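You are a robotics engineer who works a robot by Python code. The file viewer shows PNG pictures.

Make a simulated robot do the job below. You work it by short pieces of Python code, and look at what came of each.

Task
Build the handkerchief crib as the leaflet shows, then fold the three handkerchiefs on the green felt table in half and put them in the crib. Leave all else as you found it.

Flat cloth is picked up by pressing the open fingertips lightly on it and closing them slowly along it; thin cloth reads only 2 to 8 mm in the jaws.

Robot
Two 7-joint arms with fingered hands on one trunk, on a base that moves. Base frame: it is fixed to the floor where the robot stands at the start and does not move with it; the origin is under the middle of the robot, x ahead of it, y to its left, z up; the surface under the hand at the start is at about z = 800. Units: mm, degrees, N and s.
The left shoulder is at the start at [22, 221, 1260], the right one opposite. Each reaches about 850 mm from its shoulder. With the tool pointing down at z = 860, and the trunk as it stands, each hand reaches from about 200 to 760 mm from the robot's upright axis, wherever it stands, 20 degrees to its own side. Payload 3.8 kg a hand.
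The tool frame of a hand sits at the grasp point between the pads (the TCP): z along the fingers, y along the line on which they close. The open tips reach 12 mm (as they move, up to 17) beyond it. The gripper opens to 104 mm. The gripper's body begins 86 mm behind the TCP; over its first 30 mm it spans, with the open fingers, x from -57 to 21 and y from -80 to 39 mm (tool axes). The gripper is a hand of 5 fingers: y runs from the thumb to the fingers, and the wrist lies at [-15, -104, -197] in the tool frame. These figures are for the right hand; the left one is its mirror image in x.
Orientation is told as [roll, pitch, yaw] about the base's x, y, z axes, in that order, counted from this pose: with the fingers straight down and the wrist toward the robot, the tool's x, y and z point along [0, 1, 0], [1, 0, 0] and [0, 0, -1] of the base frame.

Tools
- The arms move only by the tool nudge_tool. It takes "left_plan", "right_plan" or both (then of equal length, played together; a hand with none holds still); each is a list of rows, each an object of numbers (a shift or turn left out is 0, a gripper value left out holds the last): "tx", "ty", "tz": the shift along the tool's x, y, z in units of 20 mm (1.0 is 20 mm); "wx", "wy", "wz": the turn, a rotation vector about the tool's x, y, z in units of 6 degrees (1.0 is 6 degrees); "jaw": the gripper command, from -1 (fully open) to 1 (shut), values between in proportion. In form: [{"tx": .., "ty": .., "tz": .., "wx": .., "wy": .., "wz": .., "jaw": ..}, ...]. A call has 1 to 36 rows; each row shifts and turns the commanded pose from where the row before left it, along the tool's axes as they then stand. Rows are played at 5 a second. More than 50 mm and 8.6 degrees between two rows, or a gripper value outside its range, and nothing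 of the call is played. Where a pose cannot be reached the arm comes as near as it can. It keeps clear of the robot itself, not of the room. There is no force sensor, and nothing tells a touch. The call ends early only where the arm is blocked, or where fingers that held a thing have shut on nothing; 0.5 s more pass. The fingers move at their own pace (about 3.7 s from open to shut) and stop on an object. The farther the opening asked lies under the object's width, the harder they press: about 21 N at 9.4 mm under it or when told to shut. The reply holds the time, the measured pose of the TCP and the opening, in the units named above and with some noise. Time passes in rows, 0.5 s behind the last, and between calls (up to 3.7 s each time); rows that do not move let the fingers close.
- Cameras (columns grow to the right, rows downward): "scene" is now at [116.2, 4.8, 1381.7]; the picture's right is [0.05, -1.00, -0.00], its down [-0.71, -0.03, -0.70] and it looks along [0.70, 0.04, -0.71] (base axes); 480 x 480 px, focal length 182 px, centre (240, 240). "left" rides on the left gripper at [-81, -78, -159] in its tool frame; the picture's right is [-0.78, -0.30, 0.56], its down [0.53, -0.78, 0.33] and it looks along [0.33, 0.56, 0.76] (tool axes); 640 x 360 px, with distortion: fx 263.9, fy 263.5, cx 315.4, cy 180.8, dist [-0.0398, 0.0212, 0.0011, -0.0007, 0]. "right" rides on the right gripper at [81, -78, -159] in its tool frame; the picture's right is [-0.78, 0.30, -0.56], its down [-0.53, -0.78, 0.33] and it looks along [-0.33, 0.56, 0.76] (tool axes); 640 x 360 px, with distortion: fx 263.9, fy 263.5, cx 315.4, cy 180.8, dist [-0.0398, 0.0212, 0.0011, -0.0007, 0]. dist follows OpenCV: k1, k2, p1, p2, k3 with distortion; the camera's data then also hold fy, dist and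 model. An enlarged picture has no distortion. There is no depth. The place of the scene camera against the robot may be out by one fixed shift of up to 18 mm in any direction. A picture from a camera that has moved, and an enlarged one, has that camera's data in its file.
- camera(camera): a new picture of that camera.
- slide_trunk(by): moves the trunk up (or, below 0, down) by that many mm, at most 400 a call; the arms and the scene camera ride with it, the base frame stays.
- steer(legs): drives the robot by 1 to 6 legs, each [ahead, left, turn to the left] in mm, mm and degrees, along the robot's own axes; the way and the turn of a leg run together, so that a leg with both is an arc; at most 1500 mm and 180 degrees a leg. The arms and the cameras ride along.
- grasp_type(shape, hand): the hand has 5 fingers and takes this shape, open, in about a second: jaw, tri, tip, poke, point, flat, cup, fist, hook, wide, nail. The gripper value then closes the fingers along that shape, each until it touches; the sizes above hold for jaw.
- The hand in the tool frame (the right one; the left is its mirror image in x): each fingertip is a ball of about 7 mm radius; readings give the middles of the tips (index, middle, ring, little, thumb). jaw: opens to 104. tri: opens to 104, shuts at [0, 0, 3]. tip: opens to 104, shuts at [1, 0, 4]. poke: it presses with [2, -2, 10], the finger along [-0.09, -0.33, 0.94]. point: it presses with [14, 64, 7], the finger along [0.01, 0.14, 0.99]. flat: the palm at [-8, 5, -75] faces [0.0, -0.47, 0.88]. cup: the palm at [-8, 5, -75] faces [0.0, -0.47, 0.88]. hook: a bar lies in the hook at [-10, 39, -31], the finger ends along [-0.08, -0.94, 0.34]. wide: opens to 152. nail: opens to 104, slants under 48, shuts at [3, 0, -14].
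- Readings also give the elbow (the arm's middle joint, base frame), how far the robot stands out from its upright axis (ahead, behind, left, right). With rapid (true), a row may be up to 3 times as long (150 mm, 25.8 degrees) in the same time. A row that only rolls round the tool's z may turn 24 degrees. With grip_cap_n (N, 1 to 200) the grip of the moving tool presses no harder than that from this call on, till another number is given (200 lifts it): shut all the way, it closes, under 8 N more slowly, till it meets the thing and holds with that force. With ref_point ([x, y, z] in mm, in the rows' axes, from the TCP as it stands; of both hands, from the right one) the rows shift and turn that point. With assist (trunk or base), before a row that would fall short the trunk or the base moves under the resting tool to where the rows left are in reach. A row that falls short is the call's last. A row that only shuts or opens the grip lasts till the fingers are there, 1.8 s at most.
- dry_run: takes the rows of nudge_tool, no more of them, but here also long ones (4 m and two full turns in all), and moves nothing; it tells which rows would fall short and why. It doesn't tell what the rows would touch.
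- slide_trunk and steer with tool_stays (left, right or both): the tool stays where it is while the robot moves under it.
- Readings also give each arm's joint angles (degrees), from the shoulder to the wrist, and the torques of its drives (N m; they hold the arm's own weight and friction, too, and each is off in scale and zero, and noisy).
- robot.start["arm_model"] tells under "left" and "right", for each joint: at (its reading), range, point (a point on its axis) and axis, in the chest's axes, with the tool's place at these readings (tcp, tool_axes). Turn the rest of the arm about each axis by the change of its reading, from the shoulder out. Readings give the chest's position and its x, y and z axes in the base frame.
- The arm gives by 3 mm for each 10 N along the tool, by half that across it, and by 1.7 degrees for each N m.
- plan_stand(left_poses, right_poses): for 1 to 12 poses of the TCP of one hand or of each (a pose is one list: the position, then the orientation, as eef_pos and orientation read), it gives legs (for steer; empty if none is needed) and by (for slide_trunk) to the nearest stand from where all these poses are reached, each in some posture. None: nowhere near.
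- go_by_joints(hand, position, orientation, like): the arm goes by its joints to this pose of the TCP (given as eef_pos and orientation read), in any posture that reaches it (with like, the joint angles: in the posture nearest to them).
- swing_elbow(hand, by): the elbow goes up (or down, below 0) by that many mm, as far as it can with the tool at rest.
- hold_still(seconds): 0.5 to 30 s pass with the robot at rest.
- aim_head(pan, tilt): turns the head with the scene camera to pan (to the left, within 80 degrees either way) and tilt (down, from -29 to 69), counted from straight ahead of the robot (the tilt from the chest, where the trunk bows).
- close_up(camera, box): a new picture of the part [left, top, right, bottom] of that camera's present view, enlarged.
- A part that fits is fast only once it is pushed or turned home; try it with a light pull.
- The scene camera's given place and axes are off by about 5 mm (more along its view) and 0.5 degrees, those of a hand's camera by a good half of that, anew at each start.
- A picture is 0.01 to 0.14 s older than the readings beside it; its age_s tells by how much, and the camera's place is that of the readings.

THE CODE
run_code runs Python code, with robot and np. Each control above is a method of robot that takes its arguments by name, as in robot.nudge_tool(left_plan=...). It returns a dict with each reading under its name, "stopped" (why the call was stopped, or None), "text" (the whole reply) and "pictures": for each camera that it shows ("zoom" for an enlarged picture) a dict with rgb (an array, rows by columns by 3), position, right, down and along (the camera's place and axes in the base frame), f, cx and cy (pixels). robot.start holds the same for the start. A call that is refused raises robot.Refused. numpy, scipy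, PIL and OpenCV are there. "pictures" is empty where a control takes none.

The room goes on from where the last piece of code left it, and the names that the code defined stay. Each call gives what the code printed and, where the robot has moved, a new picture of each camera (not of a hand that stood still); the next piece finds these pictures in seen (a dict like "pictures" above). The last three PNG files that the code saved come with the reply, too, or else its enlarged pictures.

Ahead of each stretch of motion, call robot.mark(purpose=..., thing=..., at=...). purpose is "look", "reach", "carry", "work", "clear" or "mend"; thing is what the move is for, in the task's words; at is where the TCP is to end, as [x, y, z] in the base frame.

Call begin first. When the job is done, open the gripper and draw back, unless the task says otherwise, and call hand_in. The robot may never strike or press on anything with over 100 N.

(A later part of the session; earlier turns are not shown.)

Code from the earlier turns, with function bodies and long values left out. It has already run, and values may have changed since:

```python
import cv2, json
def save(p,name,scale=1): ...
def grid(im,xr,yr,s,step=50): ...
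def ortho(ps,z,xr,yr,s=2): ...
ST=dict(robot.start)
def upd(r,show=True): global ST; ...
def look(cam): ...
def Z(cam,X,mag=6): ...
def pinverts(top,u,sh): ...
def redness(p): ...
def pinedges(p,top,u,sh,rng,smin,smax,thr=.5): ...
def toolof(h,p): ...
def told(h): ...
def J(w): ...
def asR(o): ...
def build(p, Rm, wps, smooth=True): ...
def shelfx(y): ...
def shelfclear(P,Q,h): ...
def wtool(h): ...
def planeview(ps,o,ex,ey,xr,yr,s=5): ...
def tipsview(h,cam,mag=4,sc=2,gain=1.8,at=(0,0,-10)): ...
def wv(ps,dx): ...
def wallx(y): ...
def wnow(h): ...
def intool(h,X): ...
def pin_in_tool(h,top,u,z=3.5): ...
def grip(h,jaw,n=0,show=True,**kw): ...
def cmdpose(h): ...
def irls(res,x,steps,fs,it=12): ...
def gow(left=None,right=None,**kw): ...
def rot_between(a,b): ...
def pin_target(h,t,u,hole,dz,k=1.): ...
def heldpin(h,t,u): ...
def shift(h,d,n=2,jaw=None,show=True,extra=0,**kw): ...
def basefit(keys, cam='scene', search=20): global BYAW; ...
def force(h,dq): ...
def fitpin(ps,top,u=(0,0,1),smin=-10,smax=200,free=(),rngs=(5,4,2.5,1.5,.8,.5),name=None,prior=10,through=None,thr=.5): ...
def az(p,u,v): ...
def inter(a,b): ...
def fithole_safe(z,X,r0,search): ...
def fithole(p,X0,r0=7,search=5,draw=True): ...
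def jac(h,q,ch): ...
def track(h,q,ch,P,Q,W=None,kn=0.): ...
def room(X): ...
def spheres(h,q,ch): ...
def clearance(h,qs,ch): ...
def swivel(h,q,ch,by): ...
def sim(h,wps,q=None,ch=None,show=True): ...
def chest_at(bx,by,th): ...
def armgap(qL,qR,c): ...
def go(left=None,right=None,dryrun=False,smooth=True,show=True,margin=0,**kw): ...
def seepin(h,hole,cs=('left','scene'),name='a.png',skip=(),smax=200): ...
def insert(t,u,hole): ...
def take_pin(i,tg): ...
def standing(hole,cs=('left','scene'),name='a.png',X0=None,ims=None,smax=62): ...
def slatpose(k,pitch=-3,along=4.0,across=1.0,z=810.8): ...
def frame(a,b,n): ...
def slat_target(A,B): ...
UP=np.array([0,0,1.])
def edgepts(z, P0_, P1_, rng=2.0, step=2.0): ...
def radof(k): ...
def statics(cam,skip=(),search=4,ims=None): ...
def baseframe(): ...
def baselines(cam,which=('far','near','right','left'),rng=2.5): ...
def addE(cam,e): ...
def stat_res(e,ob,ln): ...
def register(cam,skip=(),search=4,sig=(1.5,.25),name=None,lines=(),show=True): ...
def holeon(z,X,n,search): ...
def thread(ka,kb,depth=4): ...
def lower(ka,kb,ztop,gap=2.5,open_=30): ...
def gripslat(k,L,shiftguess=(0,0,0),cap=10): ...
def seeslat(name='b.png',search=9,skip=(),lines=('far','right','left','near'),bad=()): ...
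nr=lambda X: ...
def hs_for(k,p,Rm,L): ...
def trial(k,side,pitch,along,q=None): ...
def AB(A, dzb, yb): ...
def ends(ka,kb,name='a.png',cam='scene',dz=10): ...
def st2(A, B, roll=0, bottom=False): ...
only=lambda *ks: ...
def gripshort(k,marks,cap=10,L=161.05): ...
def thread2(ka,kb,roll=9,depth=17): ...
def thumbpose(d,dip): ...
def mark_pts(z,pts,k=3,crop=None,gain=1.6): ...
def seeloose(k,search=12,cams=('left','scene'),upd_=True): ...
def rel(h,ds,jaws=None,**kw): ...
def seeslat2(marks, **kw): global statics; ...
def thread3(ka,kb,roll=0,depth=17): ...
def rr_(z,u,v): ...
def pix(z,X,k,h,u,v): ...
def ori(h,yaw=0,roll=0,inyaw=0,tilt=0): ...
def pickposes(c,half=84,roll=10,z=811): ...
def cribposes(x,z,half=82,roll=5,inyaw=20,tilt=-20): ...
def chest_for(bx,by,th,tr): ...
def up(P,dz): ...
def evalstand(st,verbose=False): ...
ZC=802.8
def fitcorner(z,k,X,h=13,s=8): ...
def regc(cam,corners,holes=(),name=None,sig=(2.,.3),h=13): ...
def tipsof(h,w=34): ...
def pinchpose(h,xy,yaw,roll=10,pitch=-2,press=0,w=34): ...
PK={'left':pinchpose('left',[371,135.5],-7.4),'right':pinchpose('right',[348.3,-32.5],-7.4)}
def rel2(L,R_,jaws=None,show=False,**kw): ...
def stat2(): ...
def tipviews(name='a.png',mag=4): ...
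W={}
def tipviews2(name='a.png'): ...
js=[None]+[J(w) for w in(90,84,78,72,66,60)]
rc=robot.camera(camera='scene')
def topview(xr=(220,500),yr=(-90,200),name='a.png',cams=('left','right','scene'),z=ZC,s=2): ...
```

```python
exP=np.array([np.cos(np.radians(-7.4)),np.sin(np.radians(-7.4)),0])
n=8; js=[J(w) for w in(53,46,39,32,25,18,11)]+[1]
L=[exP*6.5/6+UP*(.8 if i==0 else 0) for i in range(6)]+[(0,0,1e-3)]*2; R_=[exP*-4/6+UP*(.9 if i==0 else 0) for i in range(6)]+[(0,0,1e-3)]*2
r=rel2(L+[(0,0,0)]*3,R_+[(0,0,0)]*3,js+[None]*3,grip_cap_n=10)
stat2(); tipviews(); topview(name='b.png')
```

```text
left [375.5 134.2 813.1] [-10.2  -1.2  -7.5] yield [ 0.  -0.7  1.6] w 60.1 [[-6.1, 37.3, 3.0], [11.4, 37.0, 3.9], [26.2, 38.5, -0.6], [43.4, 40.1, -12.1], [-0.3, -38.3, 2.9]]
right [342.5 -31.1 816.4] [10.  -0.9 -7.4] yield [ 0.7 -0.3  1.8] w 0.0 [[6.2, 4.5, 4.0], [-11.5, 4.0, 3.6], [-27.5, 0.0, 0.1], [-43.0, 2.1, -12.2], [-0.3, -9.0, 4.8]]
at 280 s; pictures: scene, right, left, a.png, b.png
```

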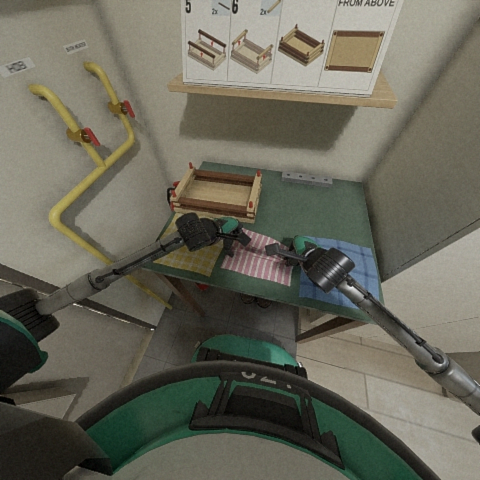

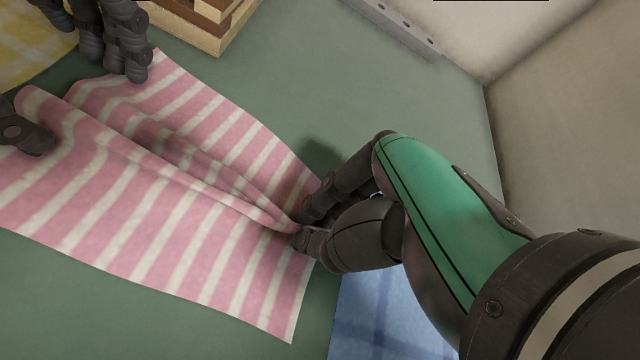

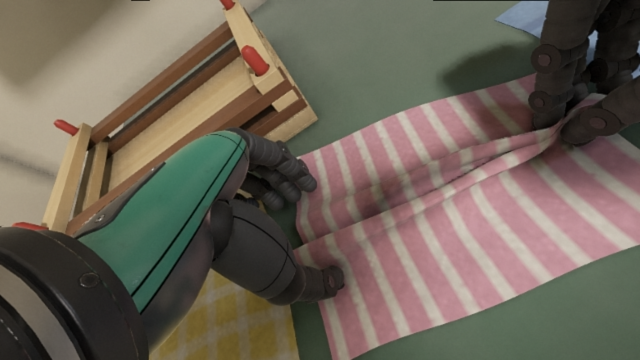

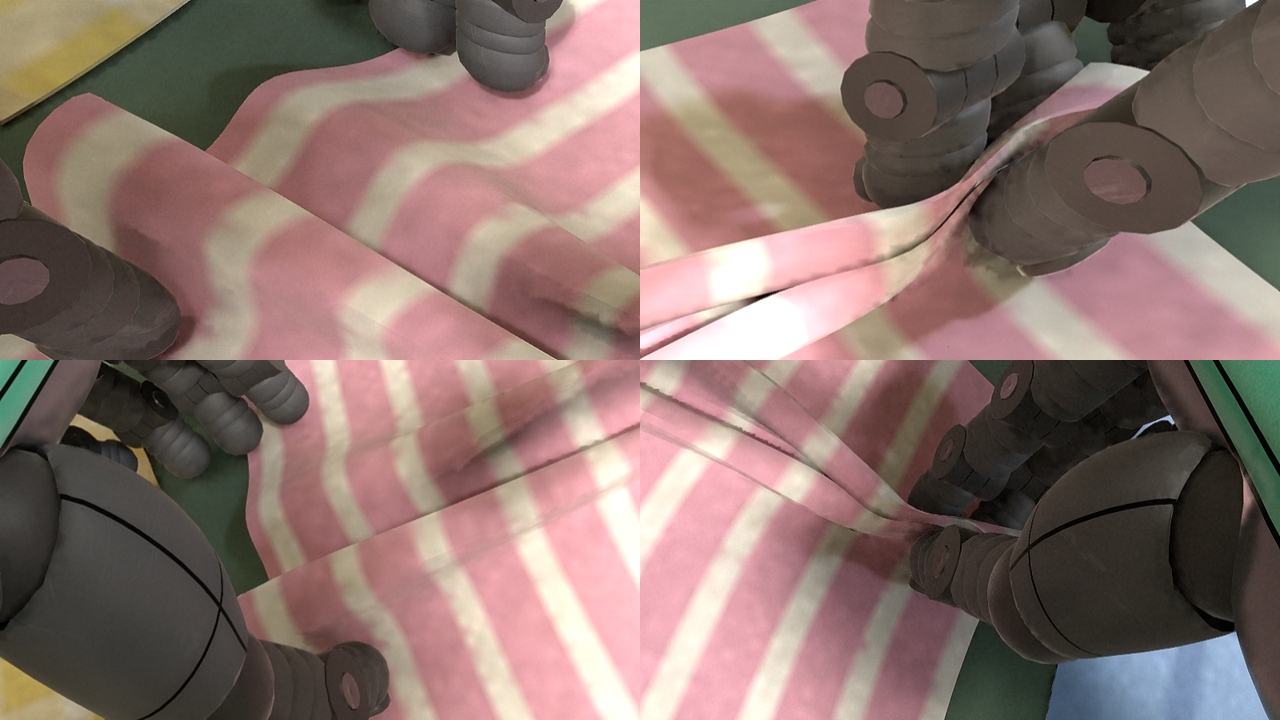

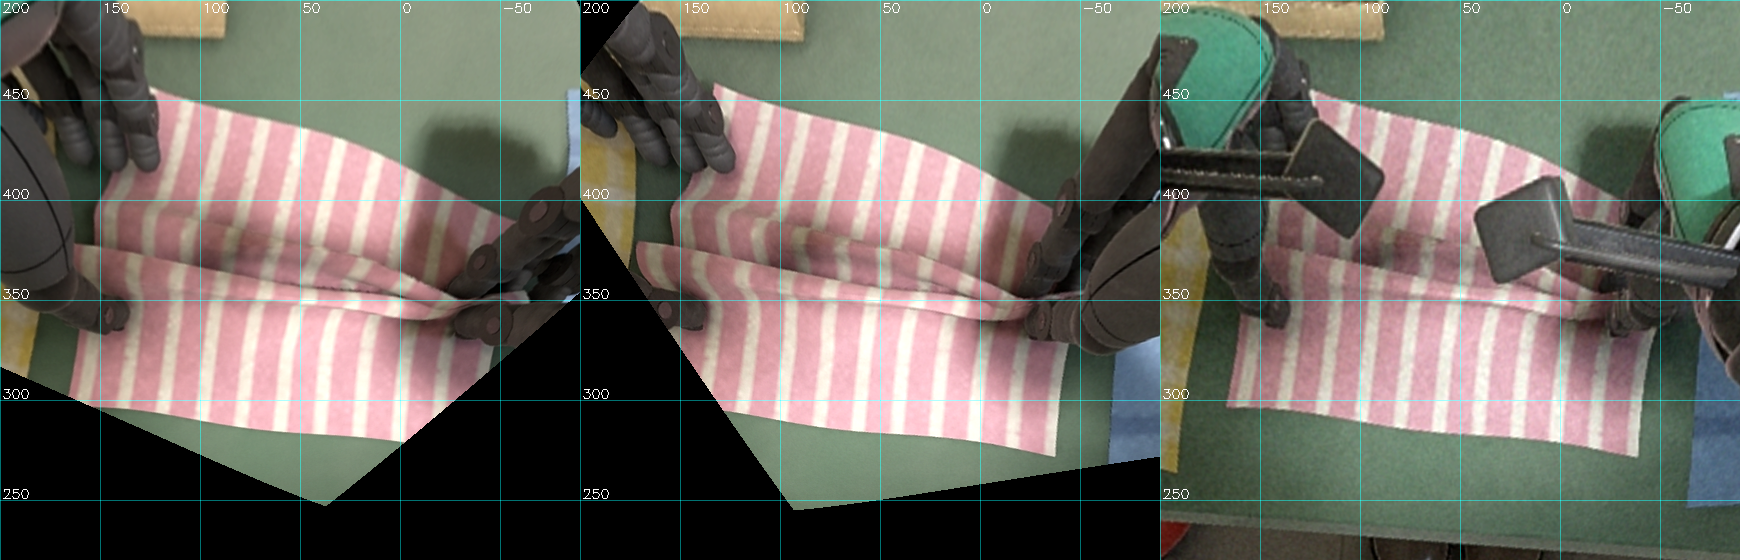

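```python
robot.mark(purpose='mend',thing='pink handkerchief',at=list(PK['right'][0]))
r=upd(robot.nudge_tool(left_plan=[{'jaw':J(88)},{'tx':0.}],right_plan=[{'jaw':-1.},{'tx':0.}],grip_cap_n=20),False)
print(ST['time'],ST['left_gripper_width'],ST['right_gripper_width'])
stat2(); tipviews(); topview(name='b.png')
```

```text
282.2 85.4 101.4
left [375.5 134.6 812.9] [-10.2  -0.9  -7.5] yield [-0.3 -0.4  0.8] w 85.4 [[-6.4, 46.1, 5.4], [10.4, 54.3, 4.7], [27.4, 47.3, 0.0], [43.1, 48.0, -14.9], [-0.6, -44.5, 3.4]]
right [342.2 -31.4 815.1] [10.  -1.  -7.4] yield [ 0.2 -0.4  1. ] w 101.4 [[6.4, 59.1, 2.7], [-11.2, 60.7, 3.5], [-26.9, 59.0, -0.1], [-42.6, 54.5, -17.5], [-0.3, -58.9, 1.2]]
at 282 s; pictures: scene, right, left, a.png, b.png
```

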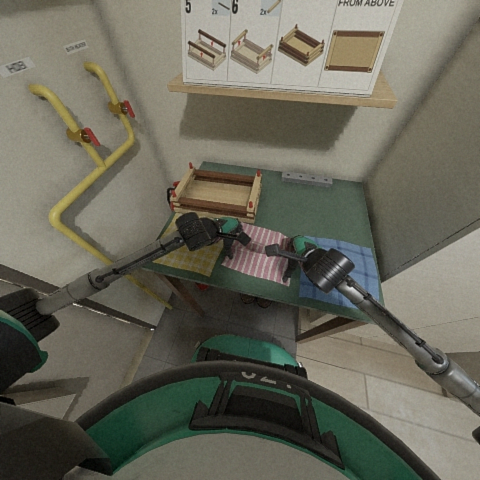

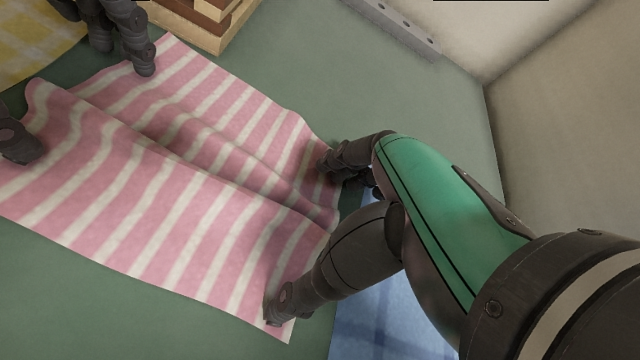

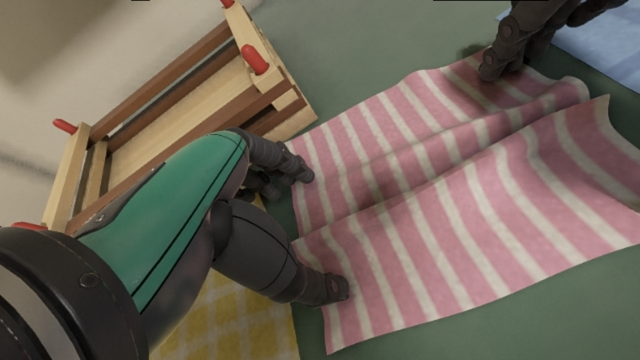

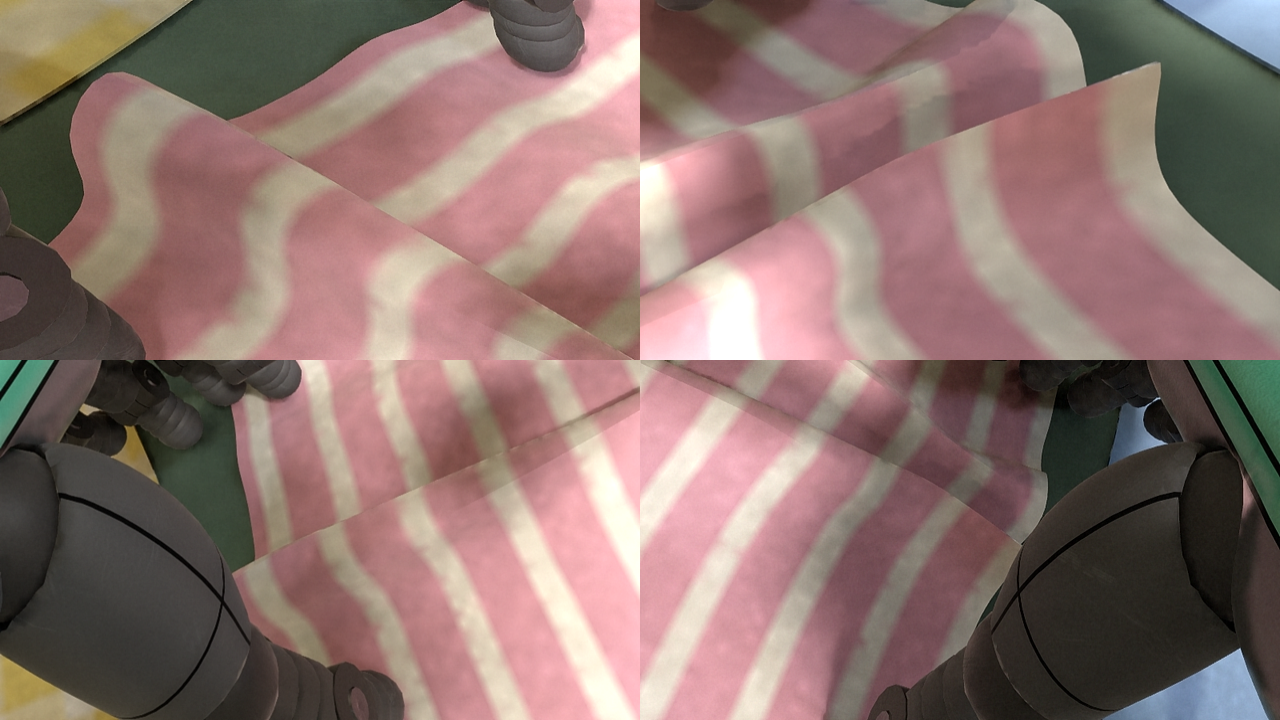

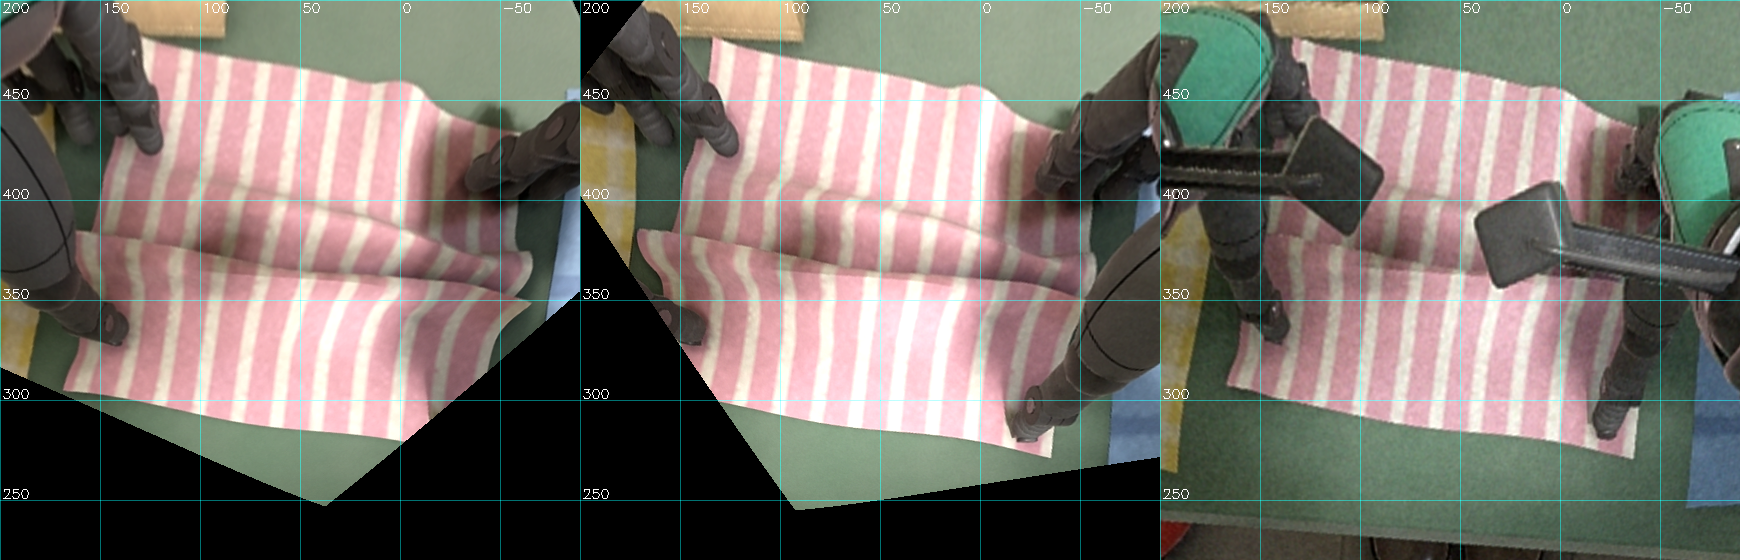

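```python
W={}
for h,T,d in(('left',np.array([0,-47,1.5]),24),('right',np.array([0,-58,1.]),46)):
    pw,Rw=wnow(h); B=pw+Rw@T; Rn=ori(h,-7.4,10,0,-7); p1=B-UP*1.6-Rn@T
    W[h]=[(p1,Rn,2,-1 if h=='left' else None),(p1-exP*d,Rn,5)]; print(h,B,p1)
robot.mark(purpose='mend',thing='pink handkerchief, smoothed flat',at=list(W['right'][1][0]))
r=gow(**W,smooth=False,show=False)
stat2(); topview(name='b.png')
```

```text
left [328.87 140.45 810.66] [374.99 134.73 816.26]
right [284.7  -23.79 813.1 ] [341.65 -31.36 819.55]
left [351.8 137.7 816.2] [-10.   -6.8  -7.4] yield [ 0.7 -0.7  1. ] w 103.0 [[-6.1, 57.5, 2.7], [11.0, 58.9, 4.0], [26.4, 59.3, 1.0], [43.2, 57.9, -18.0], [0.4, -60.3, 0.9]]
right [296.3 -25.3 819.2] [10.2 -6.4 -7.5] yield [ 0.3 -0.1 -0.1] w 101.4 [[6.4, 59.1, 2.7], [-11.4, 58.7, 3.9], [-26.9, 59.0, -0.1], [-42.6, 54.5, -17.5], [-0.3, -58.9, 1.2]]
at 284 s; pictures: scene, right, left, b.png
```

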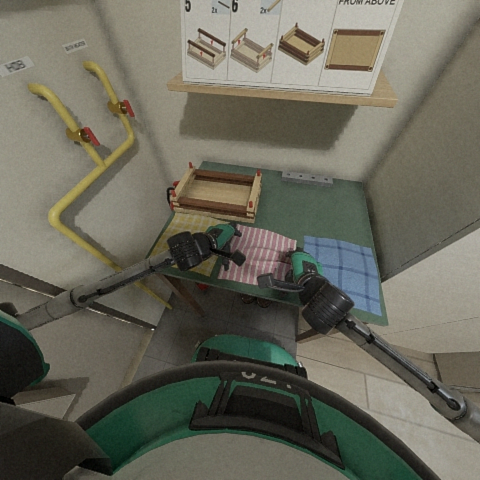

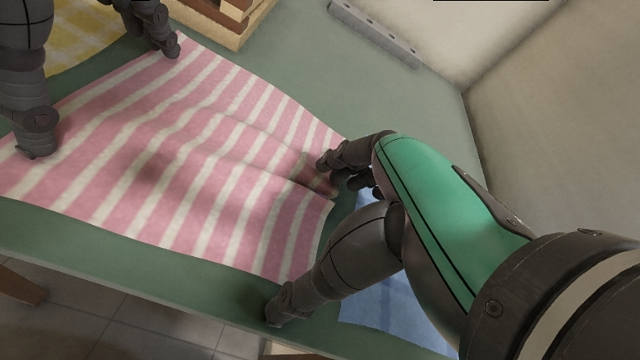

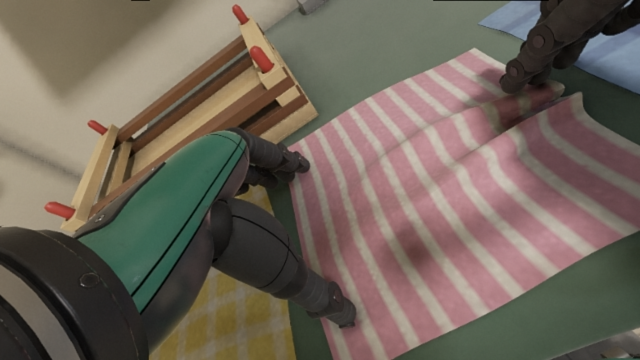

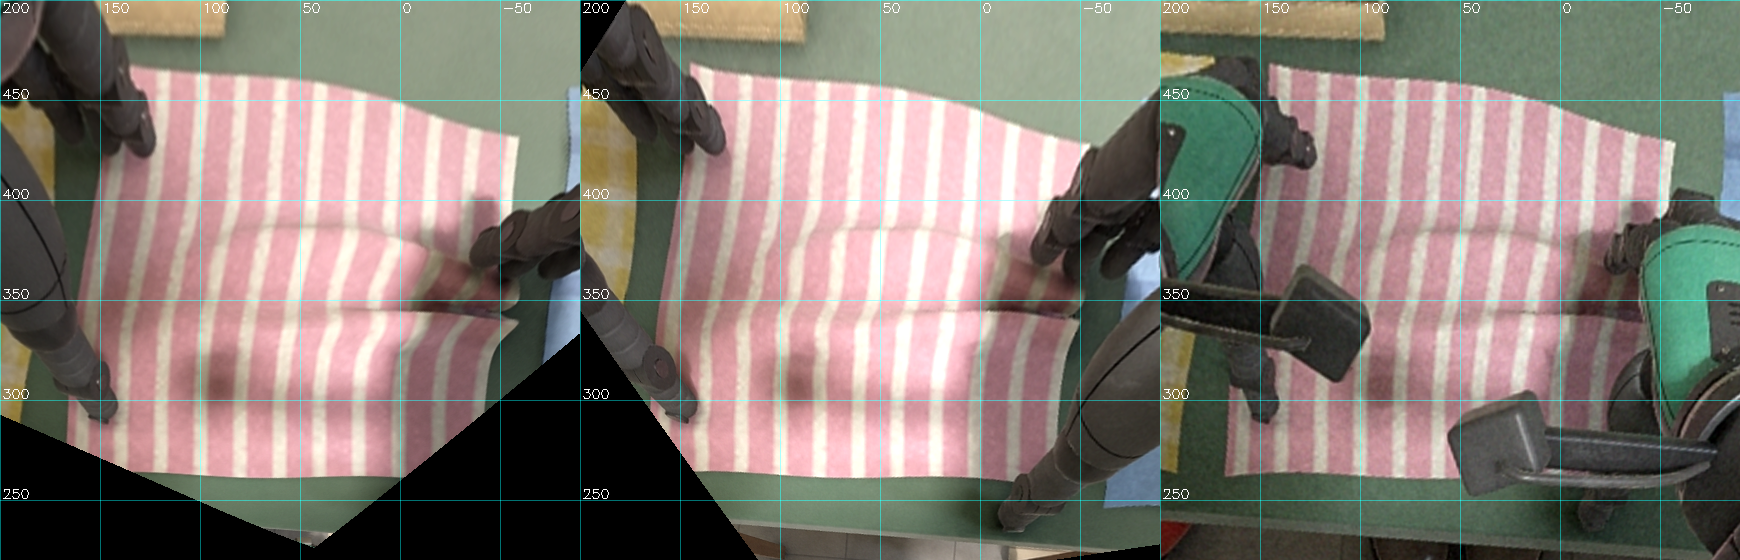

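```python
pl_,Rl=wnow('left'); pr,Rr=wnow('right')
RL_=ori('left',-3,10,0,.3); RR_=ori('right',-3,10,0,.5)
W=dict(left=[(pl_+UP*7,None,1,None),(np.array([357,136,824.]),RL_,3,J(50)),(np.array([362,134,822.]),RL_,8,None)],
       right=[(pr+[8,0,12],None,1),(np.array([332,-29,828.]),RR_,3),(np.array([338,-30,814.8]),RR_,2),(np.array([373,-32,814.8]),RR_,6)])
r=gow(**W,smooth=False)
stat2(); topview(name='b.png')
```

```text
left rows 12 {'table': (45, 'hand', 11)}
right rows 12 {'table': (37, 'hand', 11)}
arm gap (12, 'cam', 'cam')
t 287.0 stopped None
left [357.8, 131.7, 821.6] [-9.9, 0.0, -3.0] w 49.9 q [16.7, 40.8, -43.2, 124.4, 14.0, -70.5, 56.8] elb [51.0, 440.9, 976.9]
right [373.7, -32.6, 816.1] [9.3, 0.3, -2.5] w 101.4 q [18.5, 34.2, -44.2, 120.0, 9.0, -74.7, 59.1] elb [58.0, -324.0, 961.1]
left [360.9 134.1 821.1] [-9.8  0.1 -2.8] yield [0.3 0.1 0.1] w 49.9 [[-5.7, 31.8, 3.4], [11.5, 32.9, 4.1], [26.8, 33.2, 1.3], [41.8, 34.5, -11.2], [-0.1, -32.4, 3.4]]
right [372.3 -32.2 816.6] [ 9.7  0.1 -2.6] yield [ 0.  -0.6  1.2] w 101.4 [[6.4, 59.1, 2.7], [-11.8, 60.2, 4.5], [-26.9, 59.0, -0.1], [-42.6, 54.5, -17.5], [-0.3, -58.9, 1.2]]
at 287 s; pictures: scene, right, left, b.png
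```

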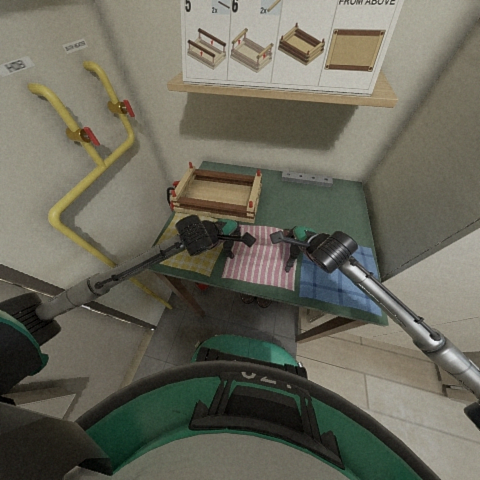

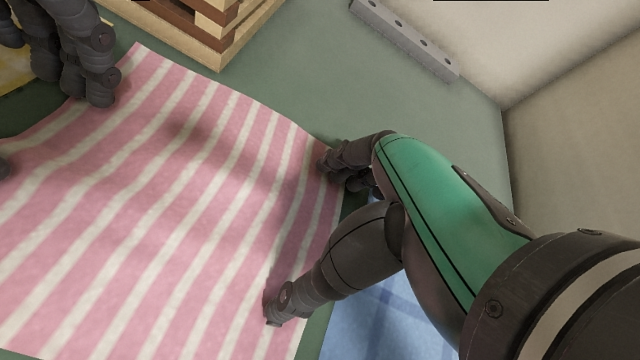

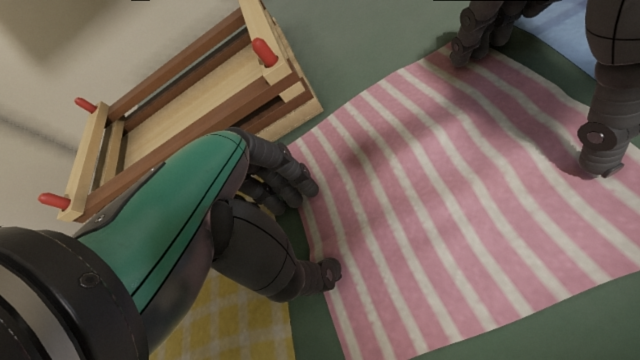

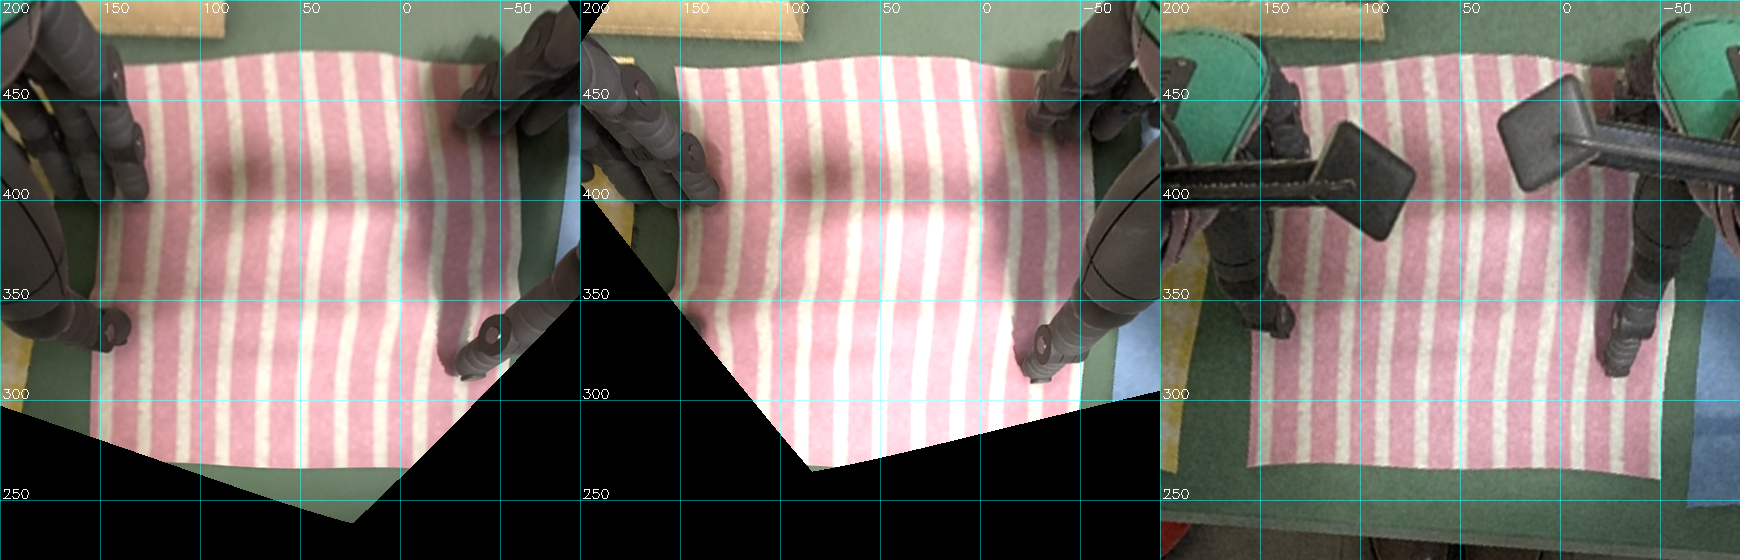

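```python
pl_,Rl=wnow('left'); pr,Rr=wnow('right')
RL_=ori('left',-1.5,10,0,-.8); RR_=ori('right',-1.5,10,0,-.8)
robot.mark(purpose='reach',thing='pink handkerchief',at=[363,132,812])
W=dict(left=[(np.array([363,132,821.]),RL_,8),(np.array([363,132,811.0]),RL_,3)],
       right=[(pr+UP*9,None,1),(np.array([359,-36,825.]),RR_,7,J(50)),(np.array([359,-36,813.2+1.2]),RR_,3)])
r=gow(**W,smooth=False)
stat2(); tipviews()
```

```text
left rows 11 {'table': (35, 'hand', 10)}
right rows 11 {'table': (37, 'hand', 10)}
arm gap (14, 'cam', 'cam')
t 289.6 stopped None
left [360.7, 129.5, 813.7] [-10.3, -1.0, -2.0] w 50.3 q [15.7, 39.9, -43.6, 123.1, 11.4, -68.9, 58.0] elb [48.0, 436.9, 973.8]
right [361.1, -35.6, 815.6] [10.0, -0.6, -1.6] w 49.9 q [16.4, 36.9, -44.5, 122.5, 8.4, -72.6, 60.2] elb [47.8, -334.9, 965.9]
left [363.6 132.1 813.2] [-10.1  -0.8  -1.8] yield [ 0.6 -0.1  2.8] w 50.3 [[-5.7, 31.8, 3.4], [11.0, 32.3, 3.2], [26.8, 33.2, 1.3], [41.8, 34.5, -11.2], [-0.1, -32.4, 3.4]]
right [359.8 -35.3 815.9] [10.4 -0.8 -1.7] yield [ 0.7 -0.1  2.7] w 49.9 [[6.0, 32.4, 3.5], [-10.8, 32.2, 3.5], [-26.4, 33.5, 0.1], [-42.8, 34.5, -11.5], [-0.4, -32.7, 3.0]]
at 290 s; pictures: scene, right, left, a.png
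```

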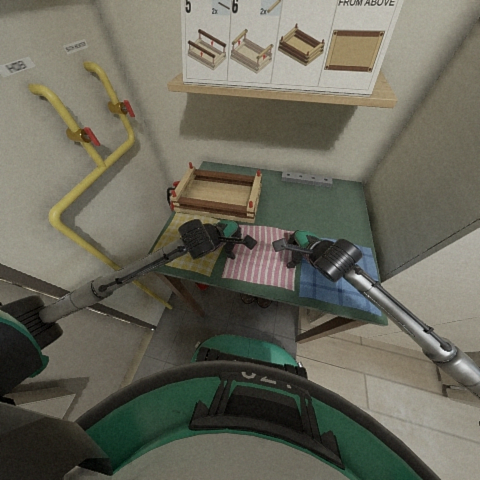

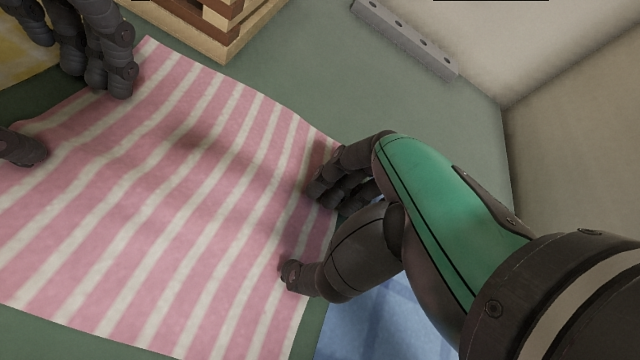

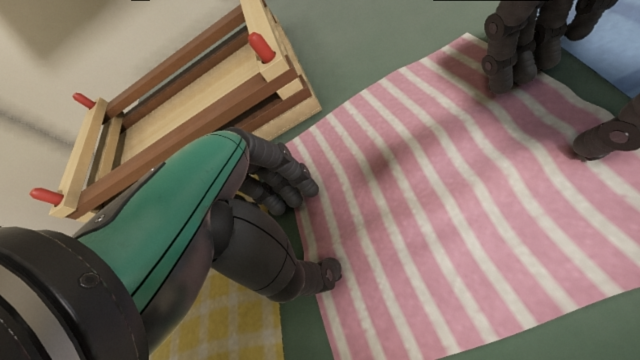

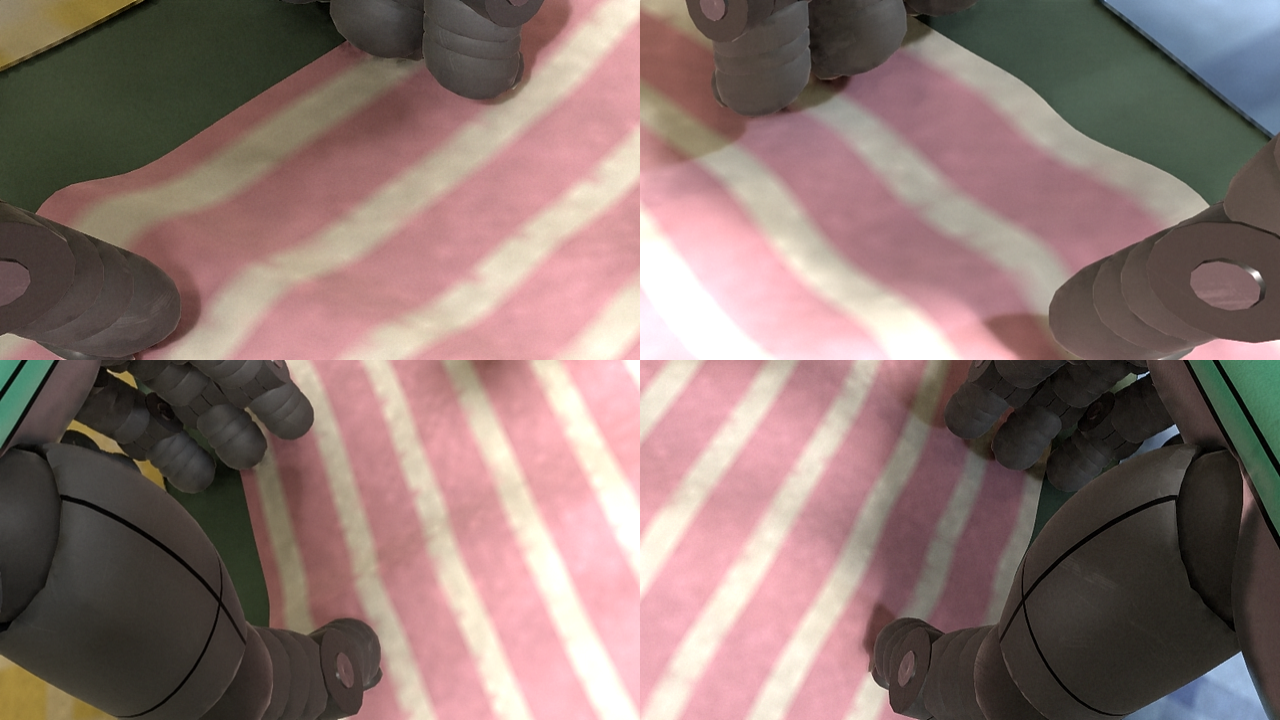

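```python
robot.mark(purpose='work',thing='pink handkerchief, pinched on its middle line',at=[363,132,812])
r=rel2([(0,0,.7)]+[(0,0,0)]*9,[(0,0,.7)]+[(0,0,0)]*9,[1]+[None]*9,grip_cap_n=20)
print(ST['time']); stat2(); tipviews(); topview(name='b.png')
```

```text
294.8
left [363.5 132.1 814.4] [-10.1  -1.1  -1.4] yield [ 0.5 -0.   3. ] w 0.0 [[-6.3, 1.1, 4.4], [10.1, 5.3, 4.0], [26.7, -1.4, 0.4], [43.5, 2.1, -12.2], [1.0, -4.8, 3.2]]
right [359.1 -34.7 816.7] [10.4 -0.8 -1.7] yield [0.2 0.2 2.8] w 0.0 [[6.2, 1.0, 4.1], [-10.8, 7.3, 3.7], [-26.5, -0.4, 0.7], [-42.8, 2.8, -11.6], [-3.2, 0.3, 2.6]]
at 295 s; pictures: scene, right, left, a.png, b.png
```

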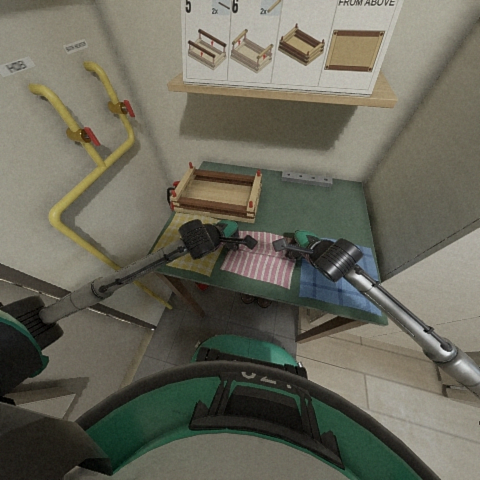

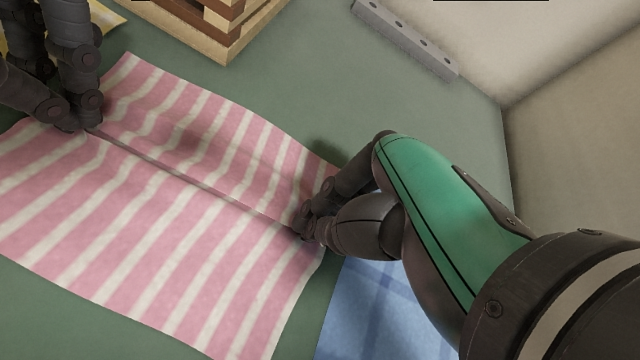

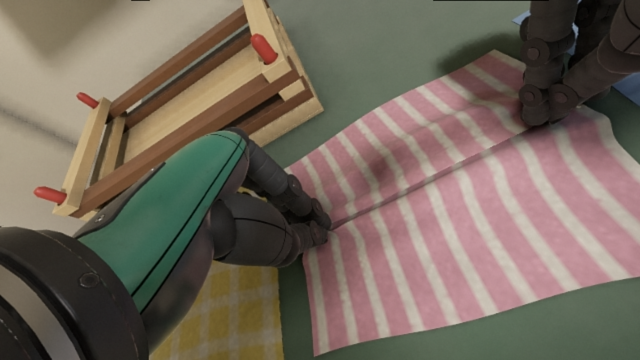

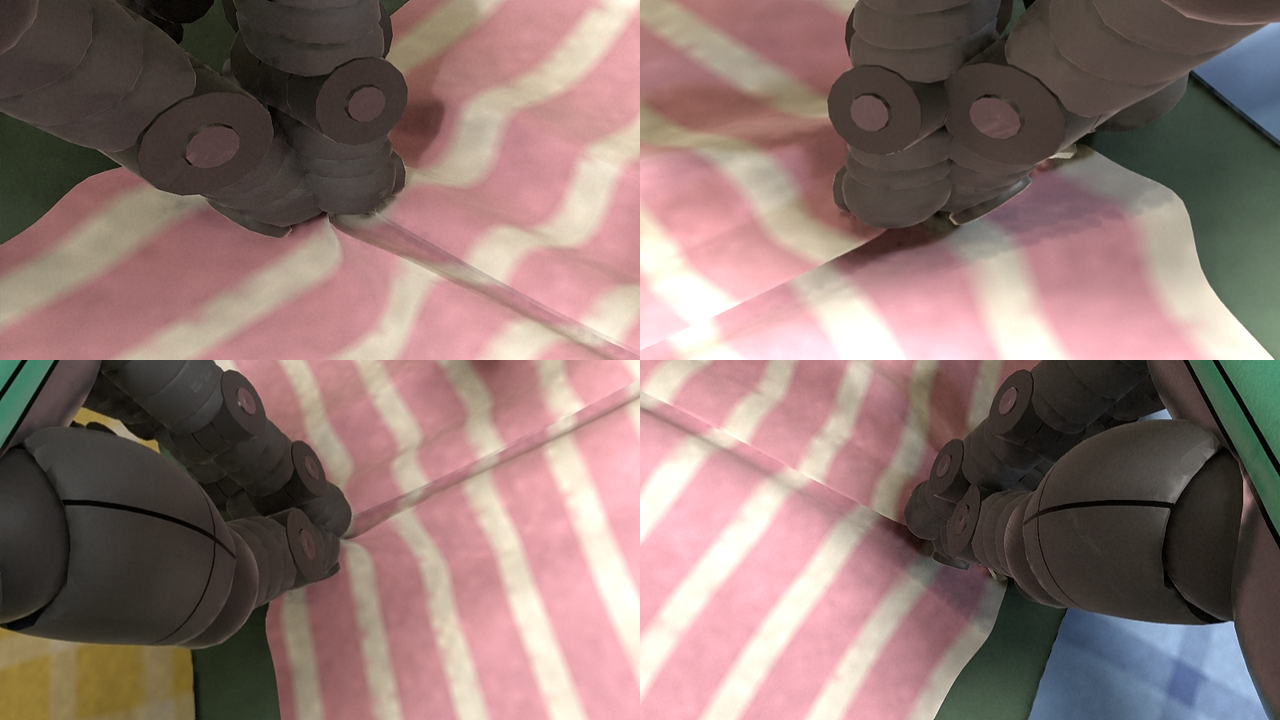

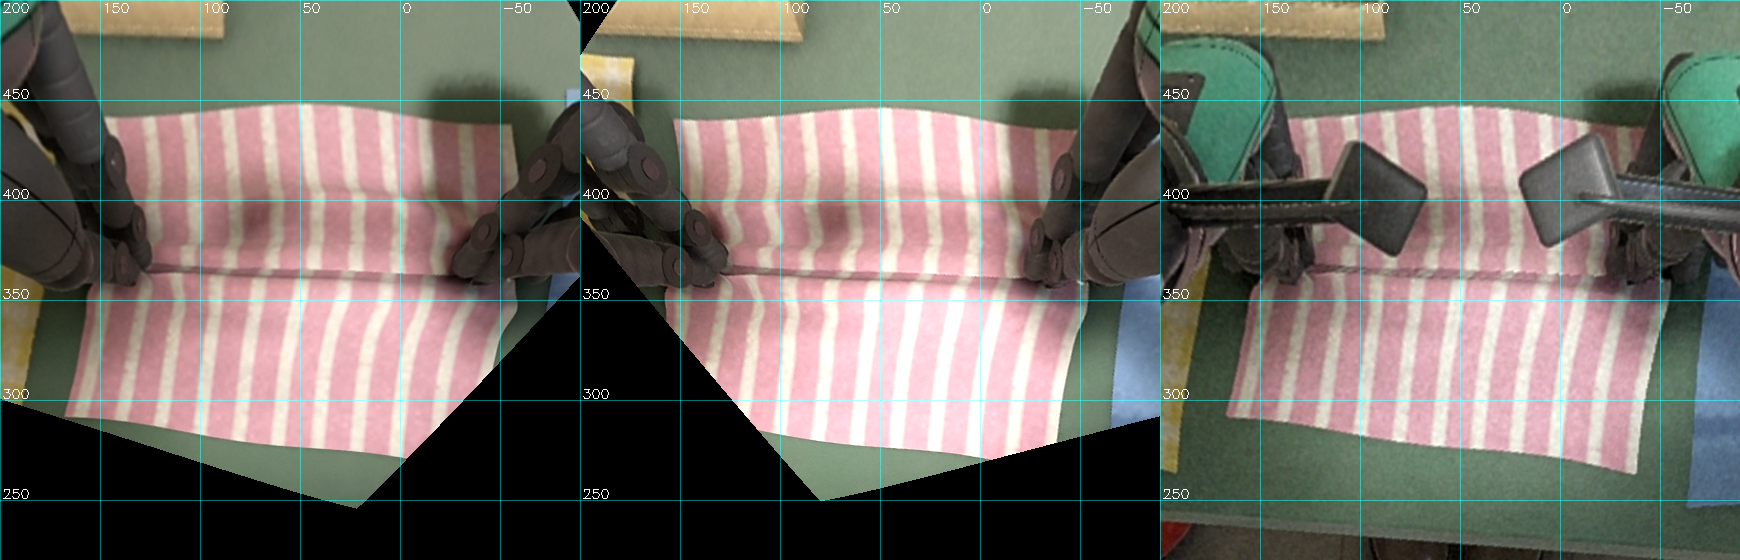

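```python
robot.mark(purpose='work',thing='pink handkerchief, lifted to fold',at=[363,132,830])
r=rel2([(0,0,6)]*3,[(0,0,6)]*3)
stat2(); tipviews()
```

```text
left [363.3 132.  828.6] [-10.1  -0.8  -1.4] yield [ 0.1  0.3 -0.7] w 0.0 [[-6.3, 1.1, 4.4], [12.7, 5.1, 4.8], [26.7, -1.4, 0.4], [43.5, 2.1, -12.2], [2.7, -5.1, 2.9]]
right [359.5 -35.5 832.1] [10.4 -0.5 -1.7] yield [-0.5 -0.5 -0.5] w 0.0 [[7.1, 0.5, 4.1], [-11.2, 7.2, 5.1], [-27.4, 0.8, 0.4], [-43.1, 2.7, -11.6], [-3.2, 0.3, 2.6]]
at 296 s; pictures: scene, right, left, a.png
```

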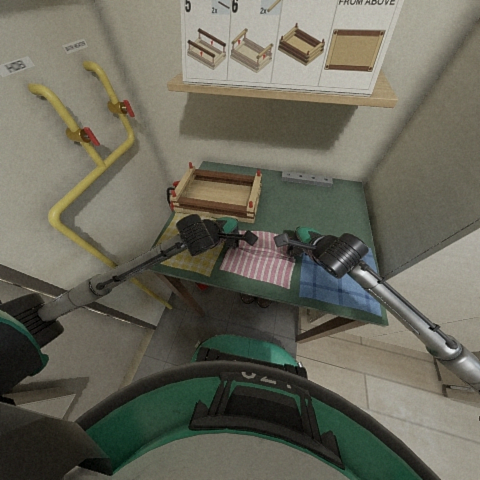

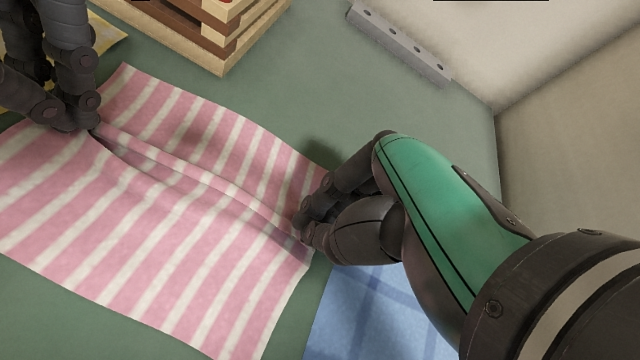

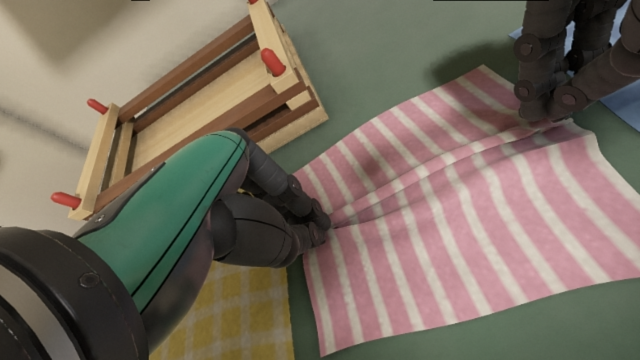

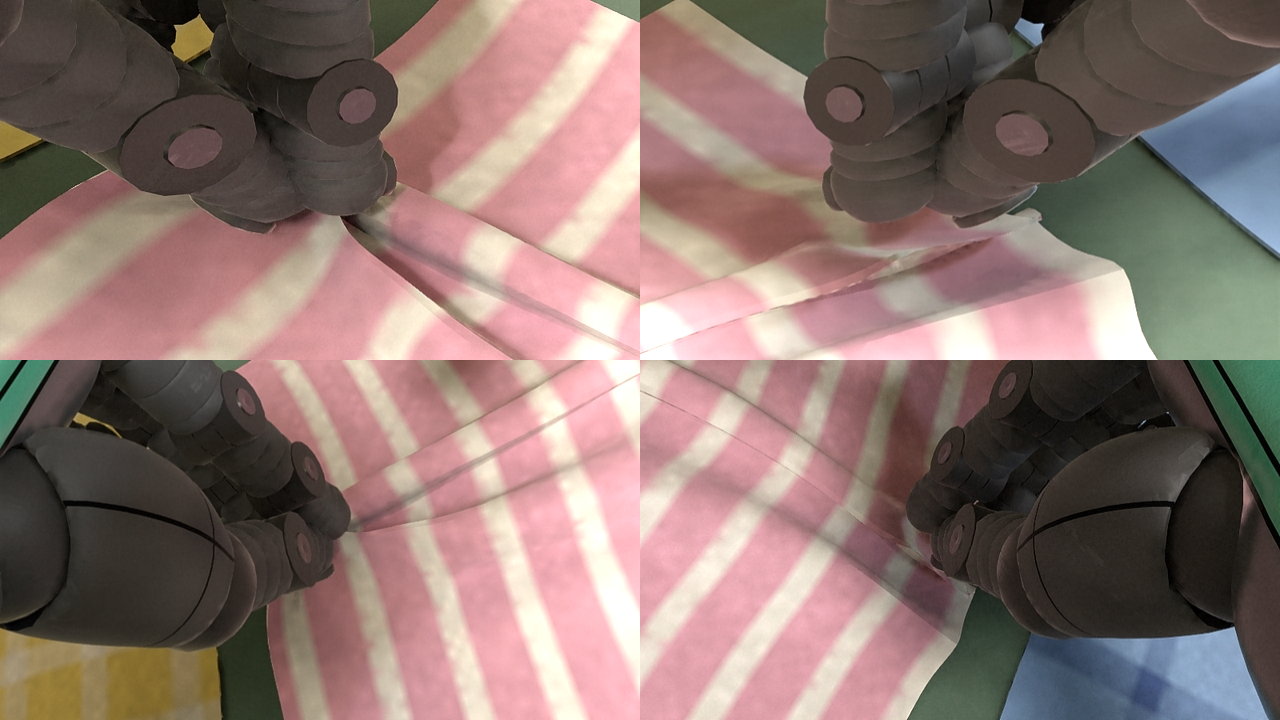

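```python
xr=(240,460); yr=(-80,190); out=[]
for z in(803,818):
    out.append(np.hstack([np.clip(grid(ortho([look(c)],z,xr,yr,3),xr,yr,3,50)*1.3,0,255).astype(np.uint8) for c in('left','right')]))
save(np.vstack(out),'a.png',1)
```

```text
at 296 s; pictures: a.png
```

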